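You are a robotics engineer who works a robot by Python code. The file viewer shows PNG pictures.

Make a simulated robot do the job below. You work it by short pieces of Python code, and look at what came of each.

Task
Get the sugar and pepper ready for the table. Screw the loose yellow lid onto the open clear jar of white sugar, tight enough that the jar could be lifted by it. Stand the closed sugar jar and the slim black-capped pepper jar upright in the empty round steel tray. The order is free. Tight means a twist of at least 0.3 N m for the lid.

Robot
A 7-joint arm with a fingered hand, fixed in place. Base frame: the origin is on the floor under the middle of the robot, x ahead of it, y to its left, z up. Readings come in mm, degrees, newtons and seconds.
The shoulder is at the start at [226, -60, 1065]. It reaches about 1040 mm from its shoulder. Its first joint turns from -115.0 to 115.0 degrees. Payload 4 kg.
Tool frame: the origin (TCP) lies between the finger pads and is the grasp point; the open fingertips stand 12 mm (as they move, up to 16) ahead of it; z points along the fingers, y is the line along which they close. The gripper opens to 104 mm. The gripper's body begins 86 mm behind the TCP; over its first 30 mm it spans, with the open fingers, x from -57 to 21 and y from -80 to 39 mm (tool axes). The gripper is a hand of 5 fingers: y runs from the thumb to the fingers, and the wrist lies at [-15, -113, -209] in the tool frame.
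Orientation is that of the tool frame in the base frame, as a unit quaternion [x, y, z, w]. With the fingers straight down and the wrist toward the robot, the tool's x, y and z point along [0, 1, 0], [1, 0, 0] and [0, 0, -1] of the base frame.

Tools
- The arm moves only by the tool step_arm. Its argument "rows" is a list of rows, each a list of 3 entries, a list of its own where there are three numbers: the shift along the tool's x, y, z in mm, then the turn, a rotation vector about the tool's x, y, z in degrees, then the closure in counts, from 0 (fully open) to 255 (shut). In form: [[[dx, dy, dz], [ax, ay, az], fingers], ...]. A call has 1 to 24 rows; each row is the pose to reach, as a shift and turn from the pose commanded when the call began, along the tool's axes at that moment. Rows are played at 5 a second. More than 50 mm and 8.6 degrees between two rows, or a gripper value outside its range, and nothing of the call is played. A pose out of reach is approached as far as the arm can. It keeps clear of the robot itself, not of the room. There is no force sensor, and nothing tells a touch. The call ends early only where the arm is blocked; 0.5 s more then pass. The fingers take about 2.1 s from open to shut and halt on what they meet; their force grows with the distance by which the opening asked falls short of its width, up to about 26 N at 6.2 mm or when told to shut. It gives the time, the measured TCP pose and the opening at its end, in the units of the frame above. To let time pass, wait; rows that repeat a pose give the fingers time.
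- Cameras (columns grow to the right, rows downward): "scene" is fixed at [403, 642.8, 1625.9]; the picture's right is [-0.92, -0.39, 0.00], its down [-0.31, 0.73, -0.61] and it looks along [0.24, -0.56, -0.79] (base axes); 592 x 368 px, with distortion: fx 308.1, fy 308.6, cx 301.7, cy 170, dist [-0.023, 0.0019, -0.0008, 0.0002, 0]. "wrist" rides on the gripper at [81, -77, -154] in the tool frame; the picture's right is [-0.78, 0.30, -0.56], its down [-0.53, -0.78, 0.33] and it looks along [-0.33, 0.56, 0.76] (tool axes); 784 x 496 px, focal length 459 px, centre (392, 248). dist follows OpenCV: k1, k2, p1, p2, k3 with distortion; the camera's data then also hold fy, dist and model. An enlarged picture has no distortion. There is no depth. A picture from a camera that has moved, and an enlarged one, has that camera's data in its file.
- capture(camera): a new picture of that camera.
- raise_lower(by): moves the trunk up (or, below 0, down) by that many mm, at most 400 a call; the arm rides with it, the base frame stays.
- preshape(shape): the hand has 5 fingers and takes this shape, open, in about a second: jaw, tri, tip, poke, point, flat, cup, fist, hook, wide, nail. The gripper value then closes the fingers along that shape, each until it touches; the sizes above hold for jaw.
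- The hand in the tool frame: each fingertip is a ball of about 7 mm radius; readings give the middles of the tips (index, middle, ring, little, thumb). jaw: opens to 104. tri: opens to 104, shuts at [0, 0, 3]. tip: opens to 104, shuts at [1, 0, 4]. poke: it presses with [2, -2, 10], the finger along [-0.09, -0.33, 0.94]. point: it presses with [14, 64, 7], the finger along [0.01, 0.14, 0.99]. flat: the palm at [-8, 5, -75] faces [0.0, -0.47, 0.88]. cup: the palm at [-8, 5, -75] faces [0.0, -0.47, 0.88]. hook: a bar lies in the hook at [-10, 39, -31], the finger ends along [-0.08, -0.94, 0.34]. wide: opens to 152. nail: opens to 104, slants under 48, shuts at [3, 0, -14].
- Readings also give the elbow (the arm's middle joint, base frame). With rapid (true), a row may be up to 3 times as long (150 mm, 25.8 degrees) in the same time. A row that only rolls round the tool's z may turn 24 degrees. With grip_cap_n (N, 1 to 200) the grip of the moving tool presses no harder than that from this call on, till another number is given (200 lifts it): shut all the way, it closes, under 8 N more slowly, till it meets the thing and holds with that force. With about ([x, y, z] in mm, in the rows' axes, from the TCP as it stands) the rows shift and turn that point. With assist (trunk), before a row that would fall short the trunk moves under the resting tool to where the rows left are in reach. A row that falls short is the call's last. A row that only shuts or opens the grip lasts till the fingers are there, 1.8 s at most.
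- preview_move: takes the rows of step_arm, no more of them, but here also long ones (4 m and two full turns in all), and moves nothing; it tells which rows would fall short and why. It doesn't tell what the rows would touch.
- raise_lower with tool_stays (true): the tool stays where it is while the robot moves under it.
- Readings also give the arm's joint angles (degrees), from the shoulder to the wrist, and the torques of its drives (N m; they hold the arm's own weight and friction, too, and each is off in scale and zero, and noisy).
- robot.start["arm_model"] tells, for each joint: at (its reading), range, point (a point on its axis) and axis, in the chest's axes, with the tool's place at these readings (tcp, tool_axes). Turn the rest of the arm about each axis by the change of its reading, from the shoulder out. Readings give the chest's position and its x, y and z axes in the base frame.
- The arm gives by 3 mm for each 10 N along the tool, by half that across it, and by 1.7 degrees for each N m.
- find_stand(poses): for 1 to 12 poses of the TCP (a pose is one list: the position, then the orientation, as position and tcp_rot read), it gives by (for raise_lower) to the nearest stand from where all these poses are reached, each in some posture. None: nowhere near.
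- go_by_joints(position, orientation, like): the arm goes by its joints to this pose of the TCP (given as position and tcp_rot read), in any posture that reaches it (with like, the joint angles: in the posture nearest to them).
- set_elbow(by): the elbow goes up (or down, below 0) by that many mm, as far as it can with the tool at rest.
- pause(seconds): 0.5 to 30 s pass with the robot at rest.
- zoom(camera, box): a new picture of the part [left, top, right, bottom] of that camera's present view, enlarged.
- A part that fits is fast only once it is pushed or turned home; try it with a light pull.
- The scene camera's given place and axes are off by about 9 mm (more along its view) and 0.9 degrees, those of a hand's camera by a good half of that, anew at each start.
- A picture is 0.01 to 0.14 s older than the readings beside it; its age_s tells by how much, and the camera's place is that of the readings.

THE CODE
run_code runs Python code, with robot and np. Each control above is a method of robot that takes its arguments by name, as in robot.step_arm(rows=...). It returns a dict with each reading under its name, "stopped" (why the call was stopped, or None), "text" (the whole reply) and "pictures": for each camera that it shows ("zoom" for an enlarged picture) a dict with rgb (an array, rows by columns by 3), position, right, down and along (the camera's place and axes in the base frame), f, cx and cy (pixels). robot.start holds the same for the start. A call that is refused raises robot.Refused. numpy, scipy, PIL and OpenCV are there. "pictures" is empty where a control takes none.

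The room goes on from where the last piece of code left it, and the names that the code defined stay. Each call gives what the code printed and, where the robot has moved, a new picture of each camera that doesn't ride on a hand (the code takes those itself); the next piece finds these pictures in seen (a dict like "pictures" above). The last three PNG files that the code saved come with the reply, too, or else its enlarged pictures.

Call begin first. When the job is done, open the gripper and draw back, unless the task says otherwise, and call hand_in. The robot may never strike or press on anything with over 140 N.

Request:
begin()

```text
The code runs in /workdir/runs/start0.
t: 0.0
position: [691.4, -256.4, 1121.7]
tcp_rot: [0.707, 0.707, 0.0, 0.0]
gripper_width: 103.4
shape: jaw
fingertips: [[5.8, 57.8, 3.6], [-11.0, 59.1, 3.6], [-28.5, 59.2, -0.7], [-43.0, 56.8, -18.8], [-0.1, -60.0, 1.4]]
joint angles: [6.7, 3.6, -25.3, 116.9, -141.5, -33.1, 120.7]
joint torques: [0.39, -9.84, -1.05, -12.39, 0.69, 0.5, 0.05]
elbow: [287.1, -81.9, 1484.5]
trunk travel left (down, up): [-600.0, 310.0]
chest position: [227.4, -0.9, 1064.3]
chest axes: [[1.0, 0.0, -0.0008], [0.0, 1.0, 0.0004], [0.0008, -0.0004, 1.0]]
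at 0 s; pictures: scene
```

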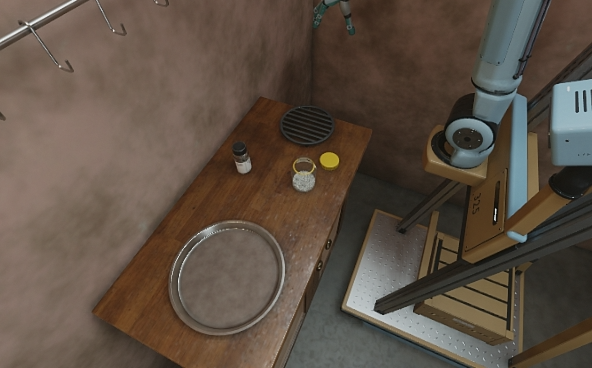

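```python
import numpy as np, cv2
from PIL import Image
print({k:v for k,v in robot.start.items() if k not in('pictures',)})
for k,v in robot.start['pictures'].items(): print(k,{a:b for a,b in v.items() if a!='rgb'})
r=robot.capture(camera='wrist'); w=r['pictures']['wrist']; print({a:b for a,b in w.items() if a!='rgb'})
Image.fromarray(w['rgb']).save('w.png')
r=robot.zoom(camera='scene',box=[220,110,360,210]); z=r['pictures']['zoom']; print({a:b for a,b in z.items() if a!='rgb'}); Image.fromarray(z['rgb']).save('z.png')
r=robot.zoom(camera='scene',box=[130,180,330,360]); z=r['pictures']['zoom']; Image.fromarray(z['rgb']).save('z2.png')
```

```text
{'stopped': None, 'text': 't: 0.0\nposition: [691.4, -256.4, 1121.7]\ntcp_rot: [0.707, 0.707, 0.0, 0.0]\ngripper_width: 103.4\nshape: jaw\nfingertips: [[5.8, 57.8, 3.6], [-11.0, 59.1, 3.6], [-28.5, 59.2, -0.7], [-43.0, 56.8, -18.8], [-0.1, -60.0, 1.4]]\njoint angles: [6.7, 3.6, -25.3, 116.9, -141.5, -33.1, 120.7]\njoint torques: [0.39, -9.84, -1.05, -12.39, 0.69, 0.5, 0.05]\nelbow: [287.1, -81.9, 1484.5]\ntrunk travel left (down, up): [-600.0, 310.0]\nchest position: [227.4, -0.9, 1064.3]\nchest axes: [[1.0, 0.0, -0.0008], [0.0, 1.0, 0.0004], [0.0008, -0.0004, 1.0]]', 't': 0.0, 'position': [691.4, -256.4, 1121.7], 'tcp_rot': [0.707, 0.707, 0.0, 0.0], 'gripper_width': 103.4, 'shape': 'jaw', 'fingertips': [[5.8, 57.8, 3.6], [-11.0, 59.1, 3.6], [-28.5, 59.2, -0.7], [-43.0, 56.8, -18.8], [-0.1, -60.0, 1.4]], 'joint angles': [6.7, 3.6, -25.3, 116.9, -141.5, -33.1, 120.7], 'joint torques': [0.39, -9.84, -1.05, -12.39, 0.69, 0.5, 0.05], 'elbow': [287.1, -81.9, 1484.5], 'trunk travel left (down, up)': [-600.0, 310.0], 'chest position': [227.4, -0.9, 1064.3], 'chest axes': [[1.0, 0.0, -0.0008], [0.0, 1.0, 0.0004], [0.0008, -0.0004, 1.0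]], 'arm_model': {'at': [6.7, 3.61, -25.31, 116.87, -141.45, -33.07, 120.66], 'range': [[-112.0, 112.0], [-18.0, 155.0], [-147.0, 147.0], [2.0, 147.0], [-164.0, 164.0], [-115.0, 115.0], [-172.0, 172.0]], 'point': [[-0.8, -59.6, -99.4], [-0.9, -59.5, 0.6], [7.0, -60.4, 127.5], [59.2, -83.7, 421.5], [164.2, -150.0, 395.9], [350.0, -270.0, 267.8], [392.2, -270.1, 211.9]], 'axis': [[0.0008, -0.0004, -1.0], [0.1167, 0.9932, -0.0004], [0.0616, -0.0069, 0.9981], [0.5292, 0.848, -0.0268], [0.727, -0.4695, -0.501], [-0.6866, -0.5102, -0.5181], [0.6025, -0.0003, -0.7981]], 'slides': [False, False, False, False, False, False, False], 'tcp': [463.7, -255.1, 58.6], 'tool_axes': [[0.0, 1.0, -0.0004], [1.0, 0.0, 0.0008], [0.0008, -0.0004, -1.0]]}}
scene {'position': array([ 403. ,  642.8, 1625.9]), 'right': array([-0.9206, -0.3905,  0.    ]), 'down': array([-0.3103,  0.7315, -0.6071]), 'along': array([ 0.2371, -0.5589, -0.7946]), 'f': 308.1, 'cx': 301.7, 'cy': 170.0, 'fy': 308.6, 'dist': array([-0.023 ,  0.0019, -0.0008,  0.0002,  0.    ]), 'model': 'radial', 'age_s': 0.026}
wrist {'position': array([ 613.1, -174.6, 1275.3]), 'right': array([ 0.2979, -0.7758,  0.5561]), 'down': array([-0.7774, -0.5354, -0.3304]), 'along': array([ 0.5541, -0.3339, -0.7625]), 'f': 459.2, 'cx': 392.0, 'cy': 248.0, 'age_s': 0.042}
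{'position': array([ 613.1, -174.6, 1275.3]), 'right': array([ 0.2979, -0.7758,  0.5561]), 'down': array([-0.7774, -0.5354, -0.3304]), 'along': array([ 0.5541, -0.3339, -0.7625]), 'f': 459.2, 'cx': 392.0, 'cy': 248.0, 'age_s': 0.042}
{'position': array([ 403. ,  642.8, 1625.9]), 'right': array([-0.9206, -0.3905,  0.    ]), 'down': array([-0.3103,  0.7315, -0.6071]), 'along': array([ 0.2371, -0.5589, -0.7946]), 'f': 1149.5, 'cx': 339.7, 'cy': 223.7, 'age_s': 0.026}
at 0 s; pictures: w.png, z.png, z2.png
```

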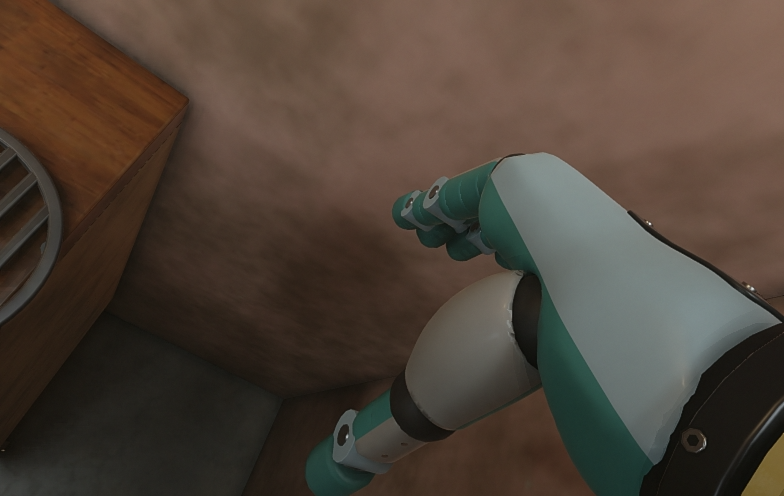

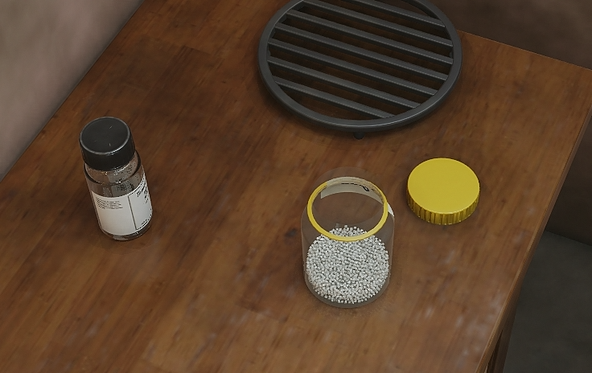

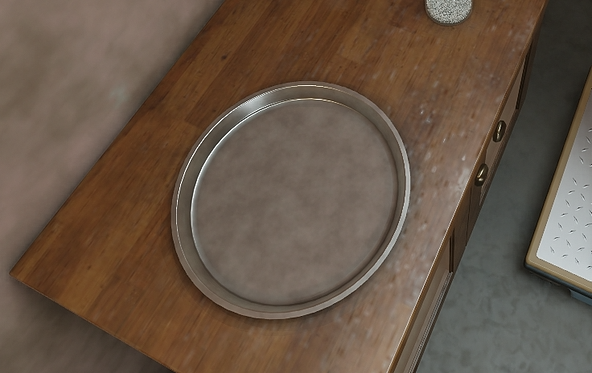

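```python
from scipy.spatial.transform import Rotation as Rot, Slerp
import time, pickle
S={'p':np.array(robot.start['position'],float),'R':Rot.from_quat(robot.start['tcp_rot']),'g':0,'last':robot.start}
R0=Rot.from_matrix(np.array([[0,1,0],[1,0,0],[0,0,-1.]]).T)
S['R']=R0
def show(r,full=False):
    print('t',r['t'],'pos',r['position'],'rot',r['tcp_rot'],'w',r['gripper_width'],'stopped',r['stopped'])
    print('  q',r['joint angles'],'tau',r['joint torques'],'elbow',r['elbow'])
    if full: print('  tips',r['fingertips'])
def sync(r=None):
    r=r or S['last']; S['p']=np.array(r['position'],float); S['R']=Rot.from_quat(r['tcp_rot'])
def rel(p,R,g):
    return [ [float(x) for x in S['R'].inv().apply(np.array(p)-S['p'])], [float(x) for x in (S['R'].inv()*R).as_rotvec(degrees=True)], int(round(g))]
def interp(p,R,step=30,astep=7,p0=None,Ra=None):
    p0=S['p'] if p0 is None else p0; Ra=S['R'] if Ra is None else Ra
    p=np.array(p,float); rv=(Ra.inv()*R).as_rotvec()
    n=max(1,int(np.ceil(np.linalg.norm(p-p0)/step-1e-6)),int(np.ceil(np.degrees(np.linalg.norm(rv))/astep-1e-6)))
    return [(p0+(p-p0)*k/n, Ra*Rot.from_rotvec(rv*k/n)) for k in range(1,n+1)]
def play(poses,gs=None,quiet=False,**kw):
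    if gs is None: gs=[S['g']]*len(poses)
    for i in range(0,len(poses),24):
        ch=poses[i:i+24]; g=gs[i:i+24]
        r=robot.step_arm(rows=[rel(p,R,gg) for (p,R),gg in zip(ch,g)],**kw)
        S['last']=r; S['p'],S['R']=np.array(ch[-1][0],float),ch[-1][1]; S['g']=g[-1]
        err=np.linalg.norm(np.array(r['position'])-S['p']); ae=np.degrees((Rot.from_quat(r['tcp_rot']).inv()*S['R']).magnitude())
        if r['stopped'] or err>15:
            print('!!STOP',r['text']); sync(r); return r
    if not quiet: show(r); print('  err',np.round(np.array(r['position'])-S['p'],1),'ang',np.round((Rot.from_quat(r['tcp_rot'])*S['R'].inv()).as_rotvec(degrees=True),2))
    return r
def move(p=None,R=None,step=30,astep=7,**kw):
    return play(interp(S['p'] if p is None else p,S['R'] if R is None else R,step,astep),**kw)
def grip(g,n=1,**kw):
    r=play([(S['p'],S['R'])]*n,[g]*n,**kw); print('  tips',r['fingertips']); return r
def prev(poses):
    r=robot.preview_move(rows=[rel(p,R,S['g']) for p,R in poses]); return r['text']
P={}
def cap(name,cam='wrist',save=True):
    r=robot.capture(camera=cam); c=r['pictures'][cam]; P[name]=c
    if save: Image.fromarray(c['rgb']).save(name+'.png')
    return c
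def zm(name,cam,box,save=True):
    r=robot.zoom(camera=cam,box=[int(b) for b in box]); c=r['pictures']['zoom']; P[name]=c
    if save: Image.fromarray(c['rgb']).save(name+'.png')
    return c
def ray(c,u,v):
    x=(u-c['cx'])/c['f']; y=(v-c['cy'])/c.get('fy',c['f'])
    if 'dist' in c:
        x,y=cv2.undistortPoints(np.array([[[x,y]]],float),np.eye(3),np.array(c['dist'],float))[0,0]
    d=c['along']+x*c['right']+y*c['down']; return np.array(c['position'],float),d/np.linalg.norm(d)
def onz(c,u,v,z):
    o,d=ray(c,u,v); return o+d*(z-o[2])/d[2]
def proj(c,X):
    X=np.atleast_2d(np.array(X,float))-c['position']; z=X@c['along']; x=X@c['right']/z; y=X@c['down']/z
    if 'dist' in c:
        k=c['dist']; r2=x*x+y*y; f=1+k[0]*r2+k[1]*r2*r2
        x,y=x*f+2*k[2]*x*y+k[3]*(r2+2*x*x), y*f+k[2]*(r2+2*y*y)+2*k[3]*x*y
    return np.c_[c['cx']+c['f']*x,c['cy']+c.get('fy',c['f'])*y]
def tri(*obs):
    A=np.zeros((3,3));b=np.zeros(3);rs=[]
    for c,u,v in obs:
        o,d=ray(c,u,v);M=np.eye(3)-np.outer(d,d);A+=M;b+=M@o;rs.append((o,M))
    X=np.linalg.solve(A,b); return X,[round(float(np.linalg.norm(M@(X-o))),1) for o,M in rs]
def Rz(a): return Rot.from_euler('z',a,degrees=True)
P['w0']=w; P['s0']=robot.start['pictures']['scene']
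P['z0']=zm('z0','scene',[220,110,360,210],save=False)
print(tri((w,189,100),(P['s0'],262,97)))
for n,uv in dict(jar=(303,185),lid=(329,163),pep=(244,169),tray=(227,278),c1=(93,312),c2=(372,130)).items(): print(n,onz(P['s0'],*uv,915))
print(prev([([620,-150,1190],R0),([540,100,1190],R0)]))
```

```text
(array([ 875.60382463, -102.65895142,  916.81419171]), [4.0, 4.0])
jar [591.16431399 189.93491869 915.        ]
lid [550.99824125  87.34568613 915.        ]
pep [771.30955373 205.08095489 915.        ]
tray [651.38239982 497.2581601  915.        ]
c1 [881.201536   677.38646588 915.        ]
c2 [469.57974776 -95.07707111 915.        ]
every row is in reach
fingertips at the last pose, as now bent (base frame): [[597.0, 107.0, 1188.0], [598.0, 90.0, 1187.0], [598.0, 73.0, 1191.0], [596.0, 58.0, 1210.0], [480.0, 101.0, 1189.0]]
at 0 s; pictures: scene, 005_zoom.png
```

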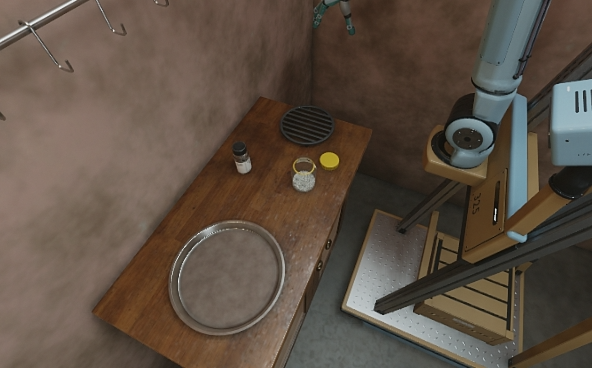

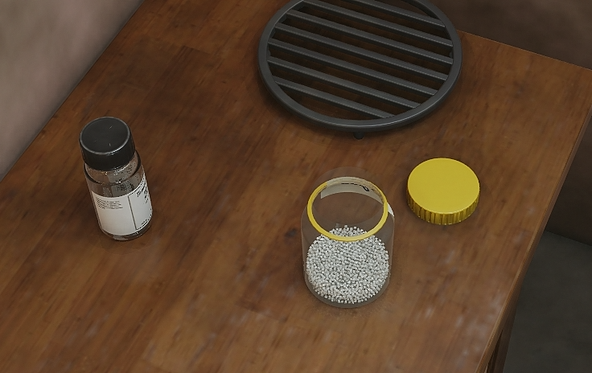

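```python
move([620,-150,1190]); move([540,70,1170]); cap('w1')
```

```text
t 2.1 pos [618.8, -148.2, 1191.4] rot [0.707, 0.707, -0.001, 0.0] w 103.4 stopped None
  q [17.4, -15.1, -2.3, 123.9, -161.3, -37.4, 148.7] tau [0.79, -5.27, -0.97, -13.47, 0.45, 0.72, 0.04] elbow [156.3, -40.7, 1486.8]
  err [-1.2  1.8  1.4] ang [-0.08  0.08  0.  ]
!!STOP t: 2.8
position: [609.2, -119.4, 1187.4]
tcp_rot: [0.707, 0.707, -0.001, 0.001]
gripper_width: 103.4
shape: jaw
fingertips: [[5.8, 57.8, 3.6], [-11.0, 59.1, 3.6], [-28.5, 59.2, -0.7], [-43.0, 56.8, -18.8], [-0.1, -60.0, 1.4]]
joint angles: [20.5, -17.7, 4.0, 126.5, -161.6, -36.6, 152.3]
joint torques: [0.13, -4.56, -1.44, -12.68, 0.35, 0.92, 0.06]
elbow: [142.7, -23.1, 1480.6]
out of reach, approached as far as the arm can: row 2 (row 2: joint 2, 5 at its end (1 is at the shoulder); short by 26.0 mm and 0.0 degrees)
joints allow a turn about the tool's z of: [0.0, -140.0]
trunk travel left (down, up): [-600.0, 310.0]
chest position: [227.1, -0.6, 1064.4]
chest axes: [[1.0, -0.0002, -0.0006], [0.0002, 1.0, 0.0002], [0.0006, -0.0002, 1.0]]
at 3 s; pictures: scene, w1.png
```

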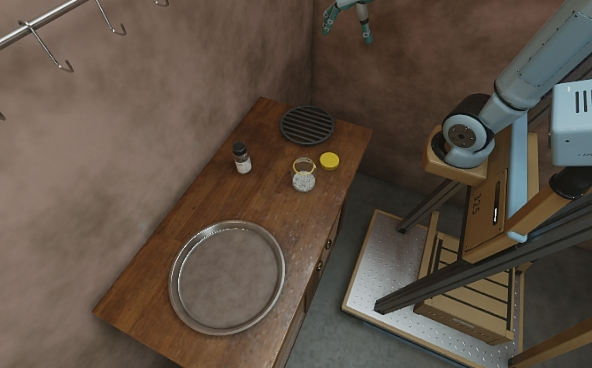

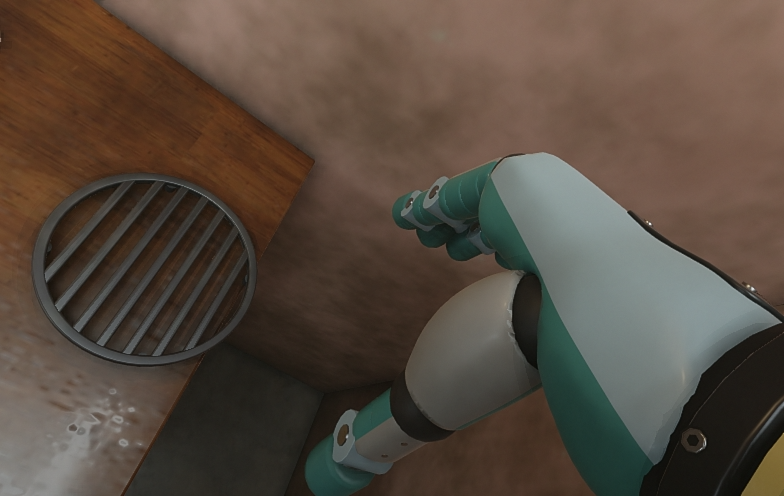

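```python
AM=robot.start['arm_model']
q_at=np.array(AM['at']); RNG=np.array(AM['range']); PT=np.array(AM['point']); AX=np.array(AM['axis']); AX/=np.linalg.norm(AX,axis=1)[:,None]
T0=np.array(AM['tcp']); TA=Rot.from_matrix(np.array(AM['tool_axes']).T).as_matrix()
def rod(a,t):
    K=np.array([[0,-a[2],a[1]],[a[2],0,-a[0]],[-a[1],a[0],0]]); return np.eye(3)+np.sin(t)*K+(1-np.cos(t))*K@K
def fk(q,chest=None):
    chest=np.array(S['last']['chest position']) if chest is None else np.array(chest,float)
    Rm=np.eye(3); t=chest.copy(); pts=[];axs=[]
    for i in range(7):
        pts.append(Rm@PT[i]+t); axs.append(Rm@AX[i])
        Ri=rod(AX[i],np.radians(q[i]-q_at[i])); t=t+Rm@(PT[i]-Ri@PT[i]); Rm=Rm@Ri
    return Rm@T0+t,Rm@TA,np.array(pts),np.array(axs)
def jac(q,chest=None):
    p,Rm,pts,axs=fk(q,chest); return np.vstack([np.cross(axs,p-pts).T/1000,axs.T])
def ik(p,R,q0,chest=None,it=100,center=0.0):
    q=np.array(q0,float); Rt=R.as_matrix()
    for k in range(it):
        pp,Rm,pts,axs=fk(q,chest)
        e=np.r_[(np.array(p)-pp)/1000,0.3*Rot.from_matrix(Rt@Rm.T).as_rotvec()]
        J=np.vstack([np.cross(axs,pp-pts).T/1000,0.3*axs.T])
        if np.linalg.norm(e)<2e-4 and (center==0 or k>40): return q,True
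        Ji=J.T@np.linalg.inv(J@J.T+1e-4*np.eye(6)); dq=np.degrees(Ji@e)
        if center and k<40:
            u=(q-RNG.mean(1))/(0.5*(RNG[:,1]-RNG[:,0])); dq+=(np.eye(7)-Ji@J)@(-center*u**5)
        m=np.abs(dq).max()
        if m>20: dq*=20/m
        q=np.clip(q+dq,RNG[:,0],RNG[:,1])
    return q,False
def margin(q): return np.minimum(q-RNG[:,0],RNG[:,1]-q).min()
print(fk(S['last']['joint angles'])[:3])
rng=np.random.default_rng(0)
def sols(p,R,chest=None,n=25):
    out=[]
    for i in range(n):
        q,ok=ik(p,R,rng.uniform(RNG[:,0],RNG[:,1]),chest,center=15)
        if ok and not any(np.abs(q-o).max()<25 for o in out): out.append(q)
    return out
for cz in (1064,1250,1370):
  for a in (0,):
    print('chest',cz,'yaw',a)
    for q in sols([590,190,1020],Rz(a)*R0,[227,0,cz]): print('  ',q.round(),round(margin(q)),fk(q,[227,0,cz])[2][3].round())
```

```text
(array([ 608.32924923, -118.62443129, 1188.6765368 ]), array([[ 7.98858461e-04,  9.99999145e-01,  1.03486995e-03],
       [ 9.99997680e-01, -7.96786311e-04, -2.00119583e-03],
       [-2.00036955e-03,  1.03646622e-03, -9.99997462e-01]]), array([[ 226.3       ,  -60.2       ,  965.        ],
       [ 226.21488932,  -60.09696128, 1065.0000107 ],
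       [ 189.95150689,  -46.53718751, 1186.11123904],
       [ 141.8149571 ,  -25.52459958, 1480.97573965],
       [ 263.2676278 ,  -61.92056342, 1480.18038012],
       [ 494.53512027, -133.11060306, 1397.84827716],
       [ 536.7812403 , -133.32196842, 1341.9834343 ]]))
chest 1064 yaw 0
   [ 12.   6.  57. 135. -70.  32. 103.] 12 [ 298.  -40. 1484.]
   [ 33.  26.  89. 135. -82.  54. 111.] 12 [ 404. -126. 1446.]
   [-102.   88. -118.  135.  -90.  -78.  143.] 10 [ 174.  362. 1099.]
   [ 73.  -8. 113. 135. 127. -20. -92.] 10 [ 240.   23. 1482.]
   [ 33.  25.  89. 135.  98. -53. -69.] 12 [ 401. -124. 1448.]
   [-53.   3. -10. 135. 116. -27. -82.] 12 [ 271.  -12. 1485.]
   [ 68. -10. 106. 135. -47.  18.  83.] 8 [ 229.   37. 1479.]
chest 1250 yaw 0
   [ -64.   33.  -23.  141. -142.   23. -172.] 0 [ 355.  167. 1587.]
   [   5.   48.   57.  141. -117.   64.  142.] 6 [ 559.  -57. 1516.]
   [ 10.  55.  64. 141.  63. -72. -42.] 6 [ 584.  -87. 1480.]
   [-91.  47. -56. 141. -25. -19.  80.] 6 [ 256.  267. 1522.]
   [-102.   69.  -74.  141.  123.   38.  -59.] 6 [ 178.  338. 1394.]
   [-76.  37. -37. 141.  19. -19.  30.] 6 [ 318.  206. 1571.]
   [-103.   69.  -75.  141.  -57.  -38.  122.] 6 [ 176.  340. 1390.]
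chest 1370 yaw 0
   [-98.  82. -59. 137. -34. -40. 114.] 10 [ 203.  364. 1410.]
   [-101.   87.  -62.  137.  142.   44.  -58.] 10 [ 183.  364. 1374.]
   [-12.  58.  32. 137.  46. -62. -19.] 10 [ 591.   43. 1565.]
   [   9.   78.   56.  137. -135.   84.  139.] 10 [ 645.  -91. 1438.]
   [ -61.   53.  -18.  137. -155.   35. -151.] 9 [ 415.  250. 1595.]
   [-68.  56. -26. 137.  17. -32.  41.] 10 [ 382.  276. 1581.]
   [-41.  51.   2. 137.  38. -44.   6.] 10 [ 491.  175. 1607.]
at 3 s; pictures: none, as the robot has not moved
```

```python
for cz in (1064,950,850):
  for nm,p in (('lid',[551,88,930]),('jar',[590,190,1010])):
    print('chest',cz,nm)
    for a in (-90,-45,0,45,90,135):
      ss=sols(p,Rz(a)*R0,[227,0,cz],n=8)
      ss=sorted(ss,key=lambda q:-margin(q))[:2]
      print('  ',a,[ (q.round().astype(int).tolist(),round(margin(q))) for q in ss])
```

```text
chest 1064 lid
   -90 [([-78, 27, -45, 130, -14, 52, 134], 17), ([-41, 21, -1, 130, 148, -59, -26], 16)]
   -45 [([-81, 17, -43, 144, -54, 32, 134], 3), ([-108, 40, -79, 144, 10, 20, 71], 3)]
   0 []
   45 []
   90 [([-61, 29, -65, 140, -103, -66, 29], 7), ([59, 78, 98, 140, -70, 49, -10], 7)]
   135 [([-57, 35, -58, 127, -126, -79, 8], 20), ([45, 50, 75, 127, 164, -51, 84], 0)]
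chest 1064 jar
   -90 [([-51, 22, -6, 110, -23, 77, 146], 26), ([-2, 35, 60, 110, 137, -93, -10], 22)]
   -45 [([5, 26, 66, 124, 118, -76, -39], 23), ([-110, 69, -101, 124, -135, -55, -143], 2)]
   0 [([31, 34, 91, 136, -86, 62, 114], 11), ([-68, 5, -26, 136, 115, -24, -80], 11)]
   45 [([42, 12, 76, 137, -34, 4, 18], 10), ([-88, 7, -63, 137, 80, 17, -92], 10)]
   90 [([43, 67, 101, 127, -61, 48, -7], 20), ([34, 21, 63, 127, 30, 30, -90], 20)]
   135 [([34, 66, 94, 112, -33, 66, -66], 35), ([31, 44, 75, 112, -6, 58, -92], 35)]
chest 950 lid
   -90 [([-98, 79, -113, 124, -144, -83, -122], 14), ([-100, 75, -111, 124, 34, 80, 62], 12)]
   -45 [([20, -4, 61, 137, -44, 51, 116], 10), ([46, 23, 102, 137, 119, -76, -44], 10)]
   0 [([-37, -12, -4, 146, -58, 23, 82], 1), ([-99, 78, -125, 146, 83, 76, -55], 1)]
   45 [([62, 66, 120, 145, 99, -60, -129], 2), ([98, 22, 122, 145, 162, -13, 172], 0)]
   90 [([27, 1, 33, 134, -132, -53, 63], 13), ([-55, 1, -50, 134, 49, 54, -118], 13)]
   135 [([-71, 26, -74, 121, -134, -90, 20], 25), ([48, 75, 109, 121, 144, -78, 121], 20)]
chest 950 jar
   -90 [([0, 24, 60, 101, 143, -102, -22], 13), ([-101, 53, -96, 101, -164, -88, -90], 0)]
   -45 [([21, 19, 83, 115, 126, -84, -54], 31), ([-22, 5, 30, 115, -42, 71, 114], 23)]
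   0 [([51, 24, 111, 126, -66, 60, 93], 21), ([44, 33, 111, 126, 108, -71, -83], 21)]
   45 [([56, 39, 114, 127, -62, 44, 43], 20), ([-100, 59, -119, 127, -95, -85, 98], 12)]
   90 [([46, 58, 111, 118, -44, 55, -14], 29), ([56, 23, 93, 118, 11, 43, -65], 29)]
   135 [([36, 50, 95, 104, -14, 72, -74], 43), ([-66, 20, -56, 104, -134, -92, 44], 23)]
chest 850 lid
   -90 [([22, 4, 64, 115, -29, 91, 140], 22), ([-2, 2, 39, 115, -28, 90, 138], 20)]
   -45 [([-51, -10, -7, 127, 138, -68, -73], 8), ([-109, 67, -126, 127, -141, -66, -163], 3)]
   0 [([-99, 72, -137, 135, 71, 81, -50], 10), ([-96, 74, -138, 135, -108, -85, 129], 9)]
   45 [([-96, 54, -130, 134, -105, -92, 85], 13), ([62, 64, 132, 134, -67, 69, 44], 13)]
   90 [([63, 61, 121, 124, -36, 61, -21], 23), ([-94, 34, -114, 124, -118, -96, 53], 18)]
   135 [([55, 52, 107, 113, -13, 78, -76], 34), ([-55, 6, -47, 113, 32, 89, -136], 24)]
chest 850 jar
   -90 [([-100, 49, -102, 90, 11, 99, 86], 12), ([-44, 12, 2, 90, 154, -105, -44], 10)]
   -45 [([31, 14, 93, 104, 131, -92, -66], 23), ([27, 4, 79, 104, -41, 84, 105], 22)]
   0 [([47, 33, 121, 114, 115, -80, -94], 26), ([-97, 72, -136, 114, -110, -89, 149], 11)]
   45 [([60, 37, 123, 115, -49, 55, 32], 24)]
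   90 [([50, 45, 113, 106, -25, 60, -26], 34), ([49, -4, 65, 106, -138, -69, 94], 14)]
   135 [([36, 43, 98, 92, -7, 83, -75], 32), ([-46, 11, -29, 92, 38, 97, -120], 18)]
at 3 s; pictures: none, as the robot has not moved
```

```python
q,ok=ik([560,90,1310],R0,[45,24,105,126,-66,60,93],center=15); print(q.round(),ok)
def gbj(p,R,like):
    r=robot.go_by_joints(position=[float(x) for x in p],orientation=[float(x) for x in R.as_quat()],like=[float(x) for x in like]); S['last']=r; show(r)
    if r['stopped'] or np.linalg.norm(np.array(r['position'])-p)>8: print(r['text']); sync(r)
    else: S['p']=np.array(p,float); S['R']=R
    return r
r=gbj([560,90,1310],R0,q)
def trunk(by,**kw):
    r=robot.raise_lower(by=by,**kw); S['last']=r; show(r); print(r['chest position'],r['chest axes']); sync(r); return r
if not r['stopped']:
    r=trunk(-150)
cap('w2')
```

```text
[ 69.  38. 141. 111. -58.  89.  72.] True
t 10.6 pos [560.9, 90.2, 1311.0] rot [0.707, 0.707, 0.001, -0.002] w 103.8 stopped None
  q [70.1, 37.4, 141.6, 110.4, -57.7, 88.1, 71.3] tau [0.85, -7.14, 5.96, -11.06, -1.27, -0.23, 0.13] elbow [328.7, -269.5, 1420.9]
t 13.0 pos [560.5, 91.2, 1159.4] rot [0.707, 0.707, 0.001, -0.002] w 103.8 stopped None
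  q [74.5, 36.9, 146.7, 112.6, -54.9, 88.0, 72.5] tau [0.05, -5.97, 4.98, -12.22, -1.29, -0.28, -0.03] elbow [336.6, -272.4, 1273.5]
[253.6, -1.3, 914.4] [[1.0, 0.0, -0.0008], [0.0, 1.0, 0.0004], [0.0008, -0.0004, 1.0]]
at 13 s; pictures: scene, w2.png
```

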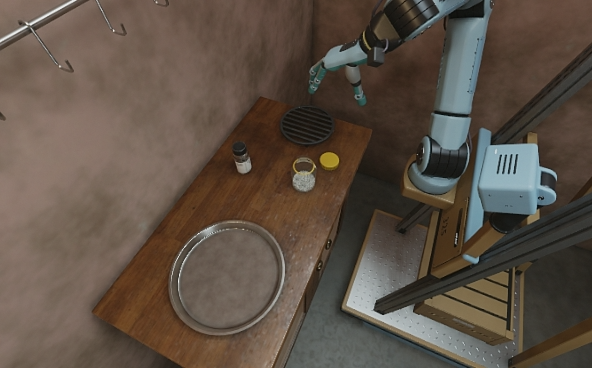

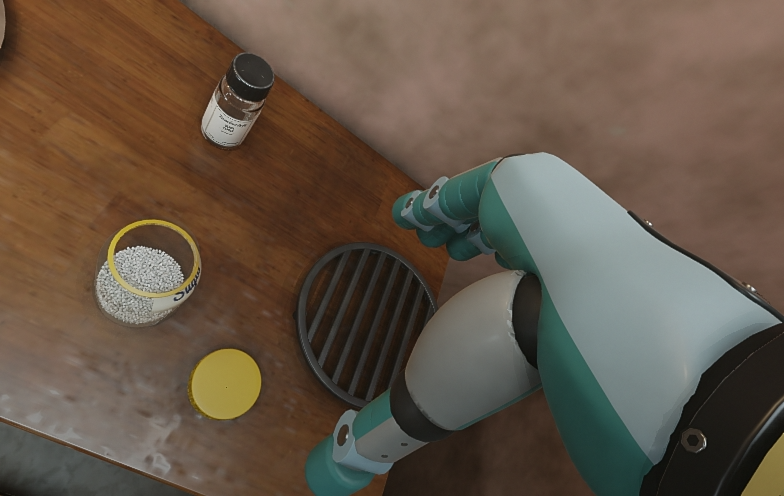

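```python
zm('a2','wrist',[60,200,300,440]); zm('p2','wrist',[160,35,320,165])
print(prev([([590,200,1150],Rz(45)*R0),([610,230,1150],Rz(90)*R0)]))
```

```text
every row is in reach
fingertips at the last pose, as now bent (base frame): [[604.0, 287.0, 1147.0], [621.0, 288.0, 1146.0], [638.0, 288.0, 1150.0], [652.0, 286.0, 1169.0], [610.0, 170.0, 1148.0]]
at 13 s; pictures: scene, a2.png, p2.png
```

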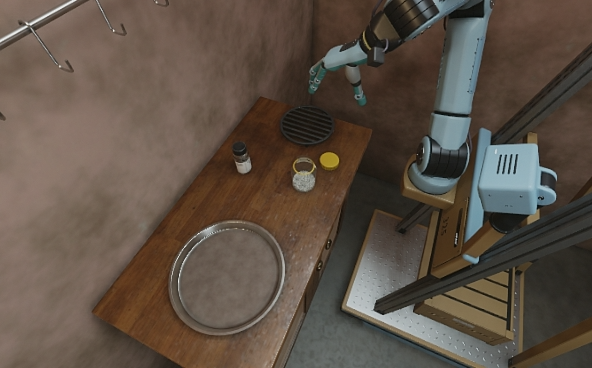

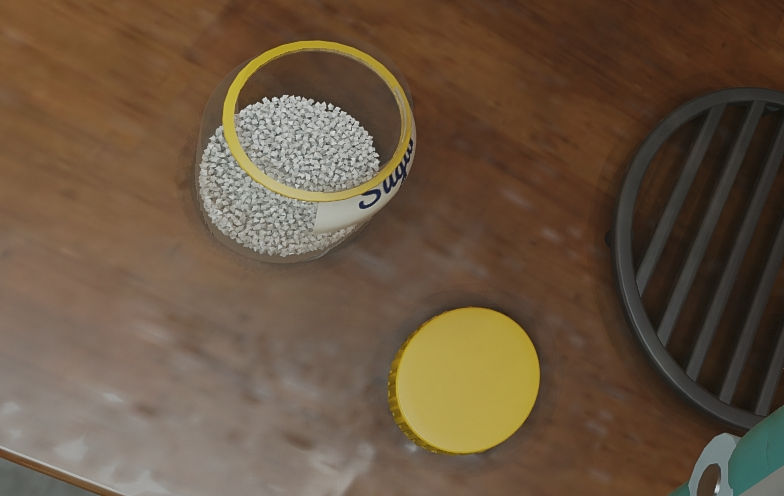

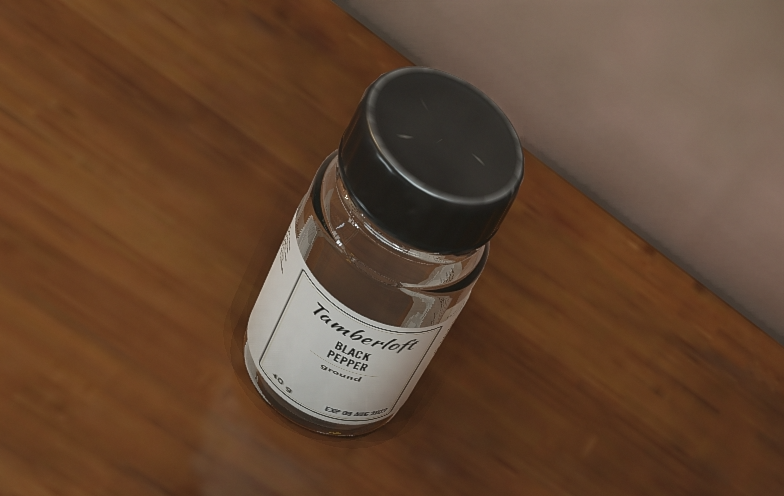

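```python
move([600,100,1120],Rz(45)*R0); cap('w3')
move([640,130,1120],Rz(90)*R0); cap('w4')
move([620,150,1120],Rz(135)*R0); cap('w5')
```

```text
t 14.9 pos [600.4, 99.0, 1120.2] rot [0.384, 0.923, -0.004, 0.001] w 103.8 stopped None
  q [58.3, 55.2, 137.3, 113.9, -57.1, 78.6, 34.4] tau [0.01, -11.21, 7.78, -9.71, -0.55, -0.88, 0.02] elbow [450.0, -327.3, 1181.8]
  err [ 0.4 -1.   0.2] ang [-0.47  0.07 -0.18]
t 16.9 pos [641.0, 128.7, 1121.0] rot [0.0, 1.0, -0.002, 0.0] w 103.8 stopped None
  q [38.3, 67.5, 132.5, 98.9, -49.3, 87.5, -8.1] tau [0.29, -15.0, 10.81, -6.35, 0.21, -0.87, 0.14] elbow [570.8, -272.6, 1101.3]
  err [ 1.  -1.3  1. ] ang [-0.23  0.   -0.  ]
t 18.8 pos [621.0, 149.1, 1119.0] rot [-0.382, 0.924, 0.001, 0.0] w 103.8 stopped None
  q [30.3, 62.8, 122.3, 87.9, -27.6, 98.0, -50.5] tau [-0.33, -15.74, 10.59, -5.86, 1.15, -0.41, 0.06] elbow [588.7, -219.3, 1130.6]
  err [ 1.  -0.9 -1. ] ang [ 0.11  0.04 -0.08]
at 19 s; pictures: scene, w3.png, w4.png, w5.png
```

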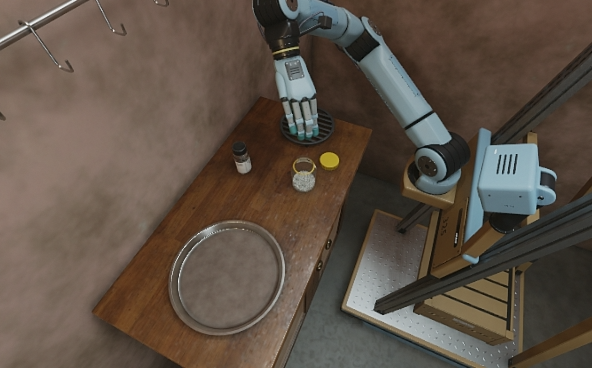

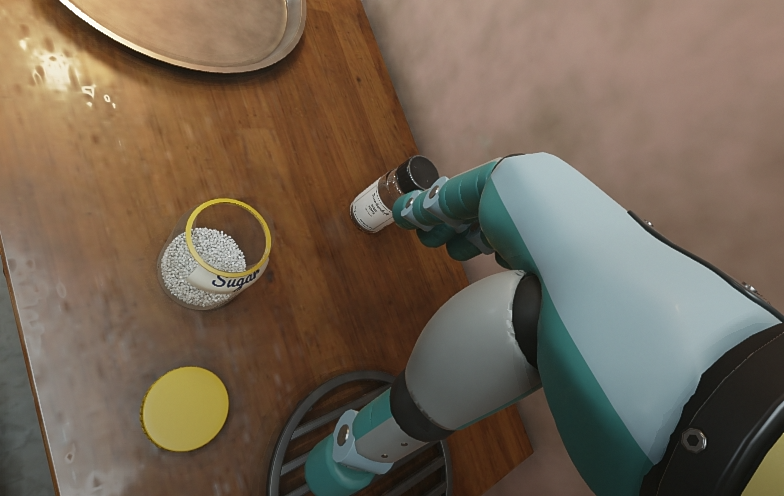

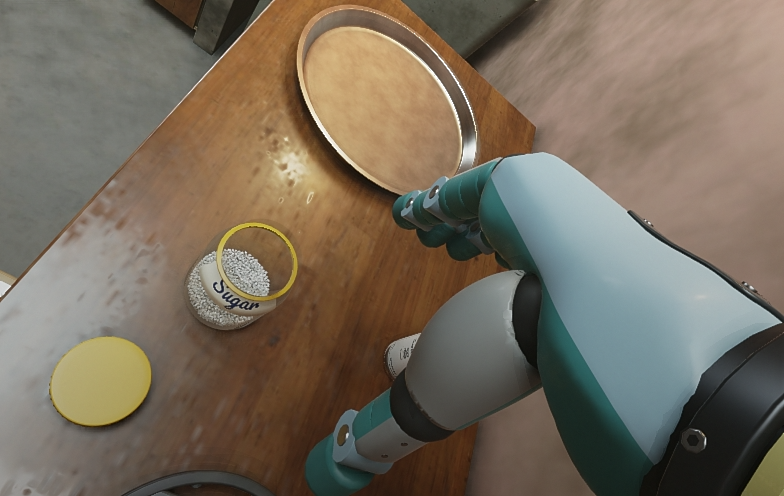

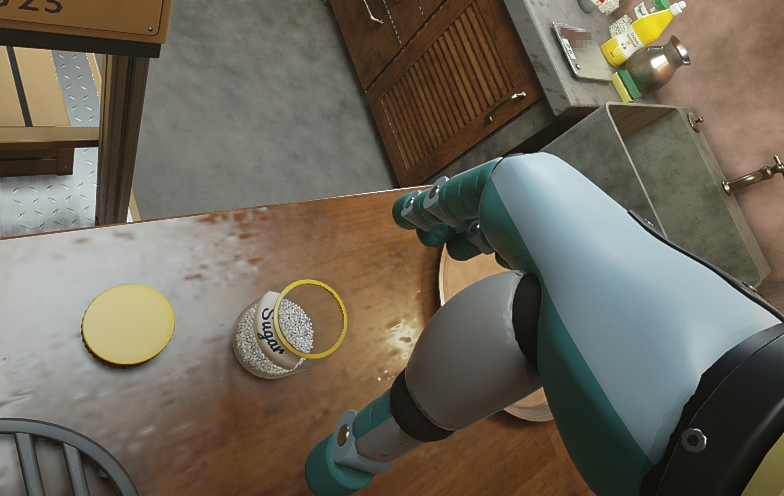

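```python
print('room corner',onz(P['w0'],284,397,0),onz(P['w1'],323,393,0),onz(P['w0'],243,495,0))
print('table corner',tri((P['w0'],189,100),(P['w1'],315,161),(P['w3'],533,455)))
def crop(c,box,s=4):
    im=Image.fromarray(c['rgb']).crop(box); return im.resize((im.width*s,im.height*s),Image.BICUBIC)
def ymask(c):
    hsv=cv2.cvtColor(c['rgb'],cv2.COLOR_RGB2HSV)
    return ((hsv[...,0]>=20)&(hsv[...,0]<=32)&(hsv[...,1]>105)&(hsv[...,2]>105)).astype(np.uint8)
ims=[np.where(ymask(P[k])[...,None]>0,P[k]['rgb'],P[k]['rgb']//4)[180:470,30:380] for k in('w2','w3','w4','w5')]
Image.fromarray(np.vstack([np.hstack(ims[:2]),np.hstack(ims[2:])])).resize((1400,1160)).save('m.png')
```

```text
room corner [ 908.5519226  -589.07485946    0.        ] [ 904.0746381  -585.95507335    0.        ] [ 657.80129741 -595.83544779    0.        ]
table corner (array([903.7599181 , -97.048116  , 885.51125527]), [0.9, 2.2, 2.3])
at 19 s; pictures: m.png
```

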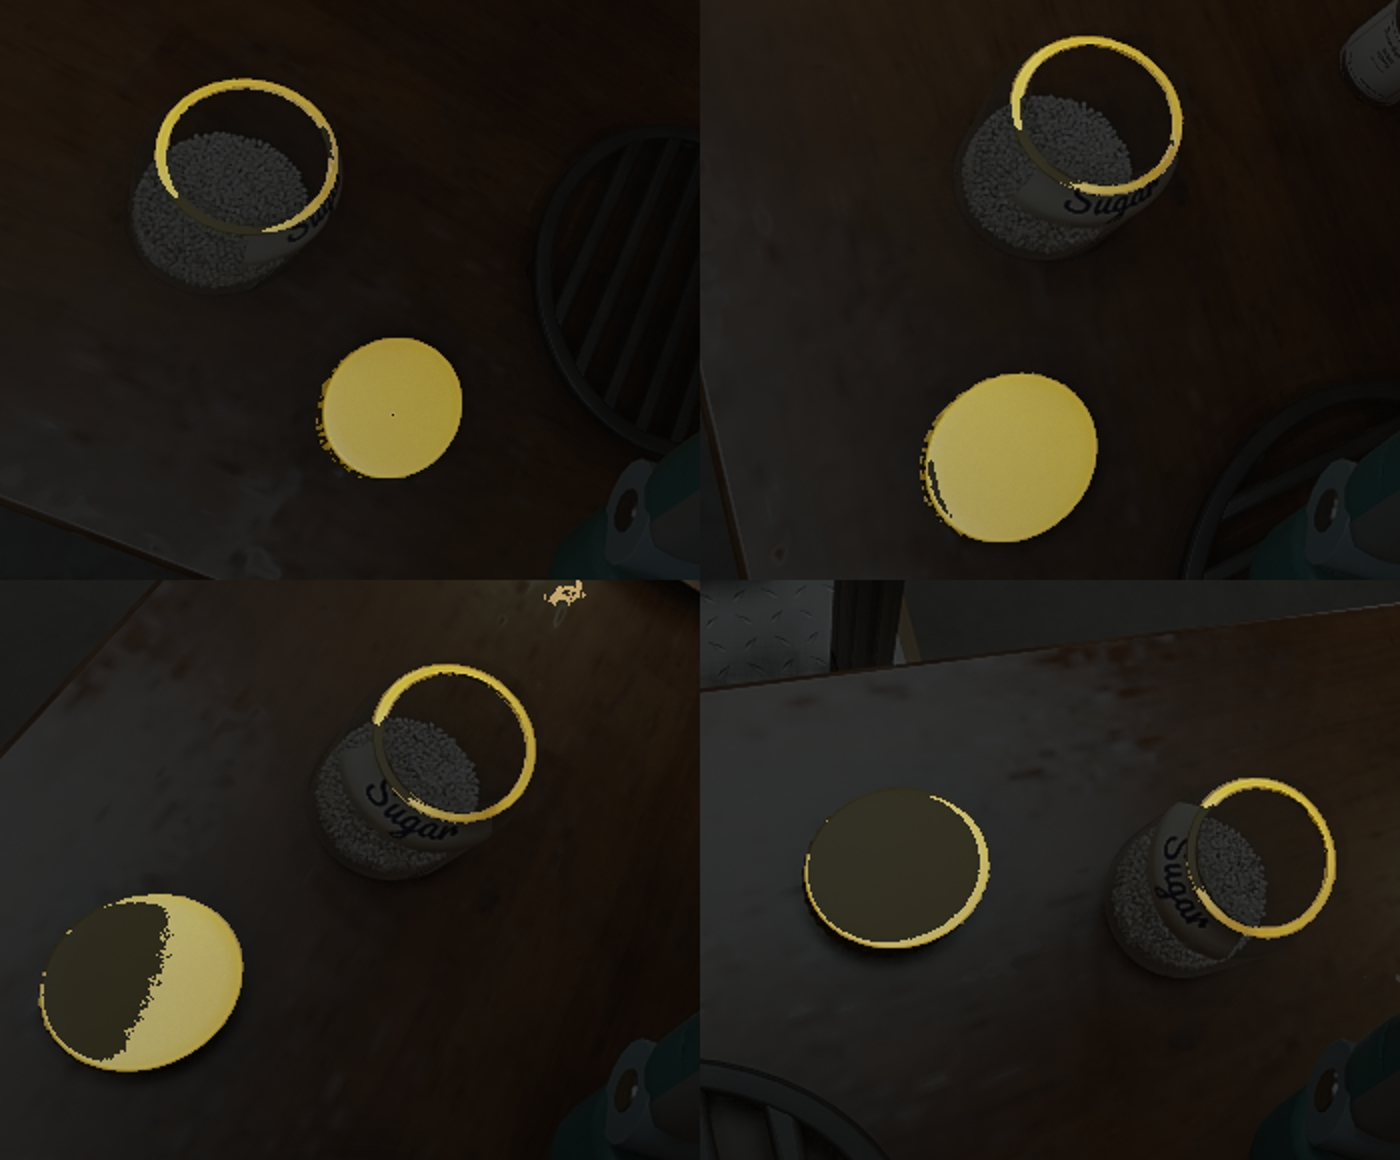

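```python
from scipy.ndimage import map_coordinates, gaussian_filter
from scipy.optimize import least_squares
def yel(c):
    a=c['rgb'].astype(float); return gaussian_filter(a[...,1]-a[...,2]+0.5*(a[...,1]-a[...,0]),0.6)
def circ(C,r,n=90):
    t=np.linspace(0,2*np.pi,n,endpoint=False); return np.c_[C[0]+r*np.cos(t),C[1]+r*np.sin(t),np.full(n,C[2])]
def edges(c,pts,w=5,img=None,thr=4):
    Y=yel(c) if img is None else img; ctr=pts.mean(0); out=[]
    s=np.arange(-w,w+.01,.25)
    for p in pts:
        d=(p-ctr)/np.linalg.norm(p-ctr); L=p+s[:,None]*d
        v=map_coordinates(Y,[L[:,1],L[:,0]],order=3); g=-np.gradient(v,s); k=g.argmax()
        if 0<k<len(s)-1 and g[k]>thr: out.append(L[k])
    return np.array(out)
views=['w2','w3','w4','w5']
jc=dict(w2=(154,258),w3=(229,238),w4=(258,262),w5=(311,319)); lc=dict(w2=(226,384),w3=(186,409),w4=(101,381),w5=(128,324))
J,_=tri(*[(P[k],*jc[k]) for k in views]);print(J,_)
Ld,_=tri(*[(P[k],*lc[k]) for k in views]);print(Ld,_)
for k in views: print(k,np.linalg.norm(onz(P[k],jc[k][0]+40,jc[k][1],J[2])-onz(P[k],*jc[k],J[2]))/40)
```

```text
[596.22504301 187.19205446 987.68267022] [4.3, 1.6, 0.7, 4.6]
[557.71843394  91.4610963  922.26919695] [4.4, 1.9, 1.0, 5.0]
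w2 0.6338585717173842
w3 0.6835188519295972
w4 0.717966855614288
w5 0.7831118124651298
at 19 s; pictures: none, as the robot has not moved
```

```python
def ell_pts(e,n=90):
    (cx,cy),(a,b),an=e; t=np.linspace(0,2*np.pi,n,endpoint=False); an=np.radians(an)
    x=a/2*np.cos(t);y=b/2*np.sin(t); return np.c_[cx+x*np.cos(an)-y*np.sin(an),cy+x*np.sin(an)+y*np.cos(an)]
def refine(c,pts,ws=(7,3,2),img=None,thr=3):
    for w_ in ws:
        E=edges(c,pts,w_,img,thr); keep=np.ones(len(E),bool)
        for _ in range(5):
            e=cv2.fitEllipse(E[keep].astype(np.float32)); dense=ell_pts(e,1500)
            d=np.linalg.norm(E[:,None]-dense[None],axis=2).min(1); keep=d<max(0.4,np.percentile(d,75))
        pts=ell_pts(e)
    return E[d<0.7]
ED={}
def addview(k,jp,lp):
    for nm,pts in (('J',jp),('L',lp)):
        if pts is not None: ED[k,nm]=refine(P[k],pts)
for k in views:
    addview(k,proj(P[k],circ(onz(P[k],*jc[k],J[2]),30)),proj(P[k],circ(onz(P[k],*lc[k],Ld[2]),31.5)))
def corr(c,x):
    M=np.array([c['right'],c['down'],c['along']]).T
    M2=M@Rot.from_rotvec(np.radians(x[3:6])).as_matrix(); d=dict(c)
    d['position']=c['position']+M@x[:3]; d['right'],d['down'],d['along']=M2.T; return d
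def cres(c,E,C,r):
    D=c['along']+((E[:,0]-c['cx'])/c['f'])[:,None]*c['right']+((E[:,1]-c['cy'])/c['f'])[:,None]*c['down']
    X=c['position']+D*((C[2]-c['position'][2])/D[:,2])[:,None]
    return np.linalg.norm(X[:,:2]-C[:2],axis=1)-r
def bundle(x0):
    def f(x):
        out=[x[:3]/3*0.5,x[3:6]/0.35*0.5]
        for (k,nm),E in ED.items():
            o=x[6:10] if nm=='J' else x[10:14]
            out.append(cres(corr(P[k],x),E,o[:3],o[3])/np.sqrt(len(E))*3)
        return np.concatenate(out)
    s=least_squares(f,x0); x=s.x
    cov=np.linalg.inv(s.jac.T@s.jac)*0.25
    print('cal',x[:6].round(2),'J',x[6:10].round(1),'L',x[10:14].round(1)); print('sd',np.sqrt(np.diag(cov)).round(2))
    for (k,nm),E in ED.items():
        o=x[6:10] if nm=='J' else x[10:14]; print(k,nm,len(E),np.sqrt(np.mean(cres(corr(P[k],x),E,o[:3],o[3])**2)).round(2),end=' | ')
    print(); return x
X=bundle(np.r_[np.zeros(6),J,30,Ld,31.5])
ims=[]
for k in views:
    im=cv2.resize(P[k]['rgb'],None,fx=2,fy=2,interpolation=cv2.INTER_CUBIC)
    for nm in 'JL':
        for p in ED[k,nm]: cv2.circle(im,tuple(np.round(p*2+.5).astype(int)),1,(255,0,0),-1)
    ims.append(im[360:940,60:760])
Image.fromarray(np.vstack([np.hstack(ims[:2]),np.hstack(ims[2:])])).save('m.png')
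```

```text
cal [-1.75  4.83 -5.12 -0.52  0.32  0.42] J [599.4 187.7 972.6  29.1] L [557.7  87.6 900.7  29.5]
sd [2.01 1.49 2.49 0.23 0.2  0.25 0.35 0.48 3.78 0.25 0.38 0.42 4.35 0.27]
w2 J 90 0.23 | w2 L 83 0.77 | w3 J 90 0.19 | w3 L 86 0.56 | w4 J 90 0.21 | w4 L 90 0.46 | w5 J 90 0.39 | w5 L 90 0.54 |
at 19 s; pictures: m.png
```

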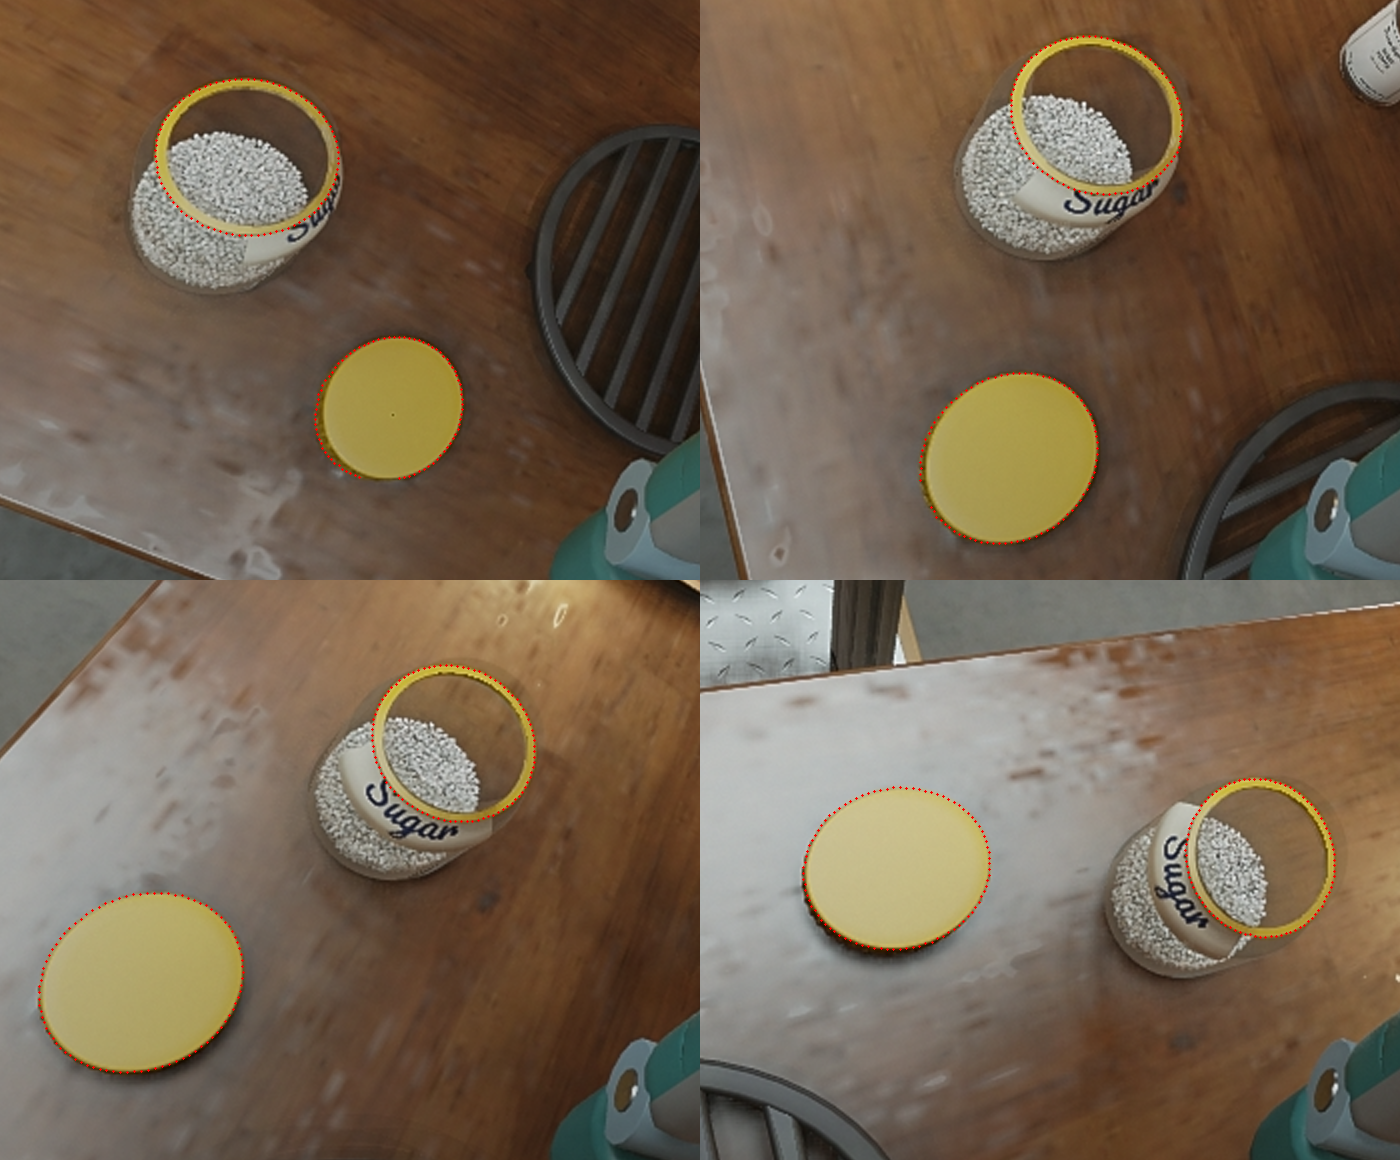

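```python
def Rx(a): return Rot.from_euler('x',a,degrees=True)
def Ry(a): return Rot.from_euler('y',a,degrees=True)
Rt=Rx(35)*Rz(90)*R0
print(prev([([660,110,1130],Rz(90)*R0),([670,70,1120],Rt),([665,60,1030],Rt)]))
```

```text
every row is in reach
fingertips at the last pose, as now bent (base frame): [[659.0, 108.0, 1061.0], [676.0, 109.0, 1061.0], [693.0, 107.0, 1065.0], [708.0, 94.0, 1079.0], [665.0, 11.0, 996.0]]
at 19 s; pictures: scene
```

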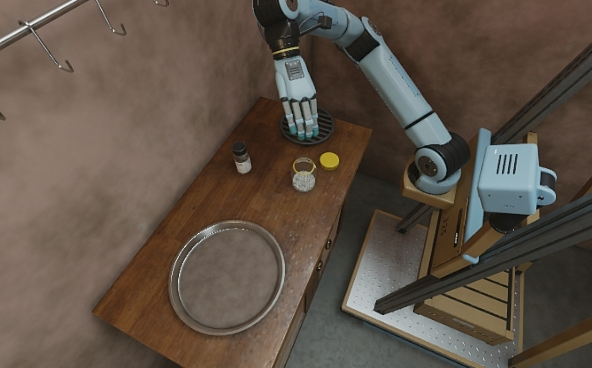

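```python
move([660,110,1130],Rz(90)*R0); move([670,70,1120],Rt); 
if S['last']['elbow'][2]>1000: move([665,60,1030],Rt)
c=cap('w6')
def zat(name,Xp,half,cam='wrist',c=None,save=True):
    c=c or cap('_tmp',cam,False)
    u,v=proj(c,Xp)[0]; a=c['rgb'].shape[1]/c['rgb'].shape[0]; H,W=c['rgb'].shape[:2]
    return zm(name,cam,[max(0,u-half*a),max(0,v-half),min(W,u+half*a),min(H,v+half)],save)
zat('j6',[599,188,935],90,c=c); zat('l6',[558,88,895],70,c=c)
```

```text
t 21.0 pos [660.0, 109.2, 1129.6] rot [-0.001, 1.0, -0.001, 0.001] w 103.8 stopped None
  q [50.1, 54.6, 121.1, 94.9, -32.7, 78.3, -25.5] tau [0.53, -13.08, 10.58, -7.95, 0.57, -0.77, 0.05] elbow [496.4, -293.8, 1177.7]
  err [ 0.  -0.8 -0.4] ang [-0.11 -0.11  0.11]
t 22.5 pos [669.3, 69.1, 1121.0] rot [-0.001, 0.954, 0.3, 0.001] w 103.8 stopped None
  q [58.5, 79.3, 128.3, 107.6, -30.6, 57.5, -30.6] tau [0.68, -16.27, 12.01, -4.49, 0.95, -1.18, 0.07] elbow [495.0, -396.4, 1019.6]
  err [-0.7 -0.9  1. ] ang [-0.09 -0.14  0.07]
t 23.7 pos [664.8, 59.9, 1029.9] rot [-0.001, 0.954, 0.3, 0.0] w 103.8 stopped None
  q [62.4, 87.0, 122.3, 116.8, -34.8, 53.7, -34.0] tau [0.36, -16.07, 11.9, -4.14, 0.82, -1.04, 0.06] elbow [477.7, -418.9, 957.7]
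  err [-0.2 -0.1 -0.1] ang [-0.09 -0.03  0.11]
at 24 s; pictures: scene, w6.png, j6.png, l6.png
```

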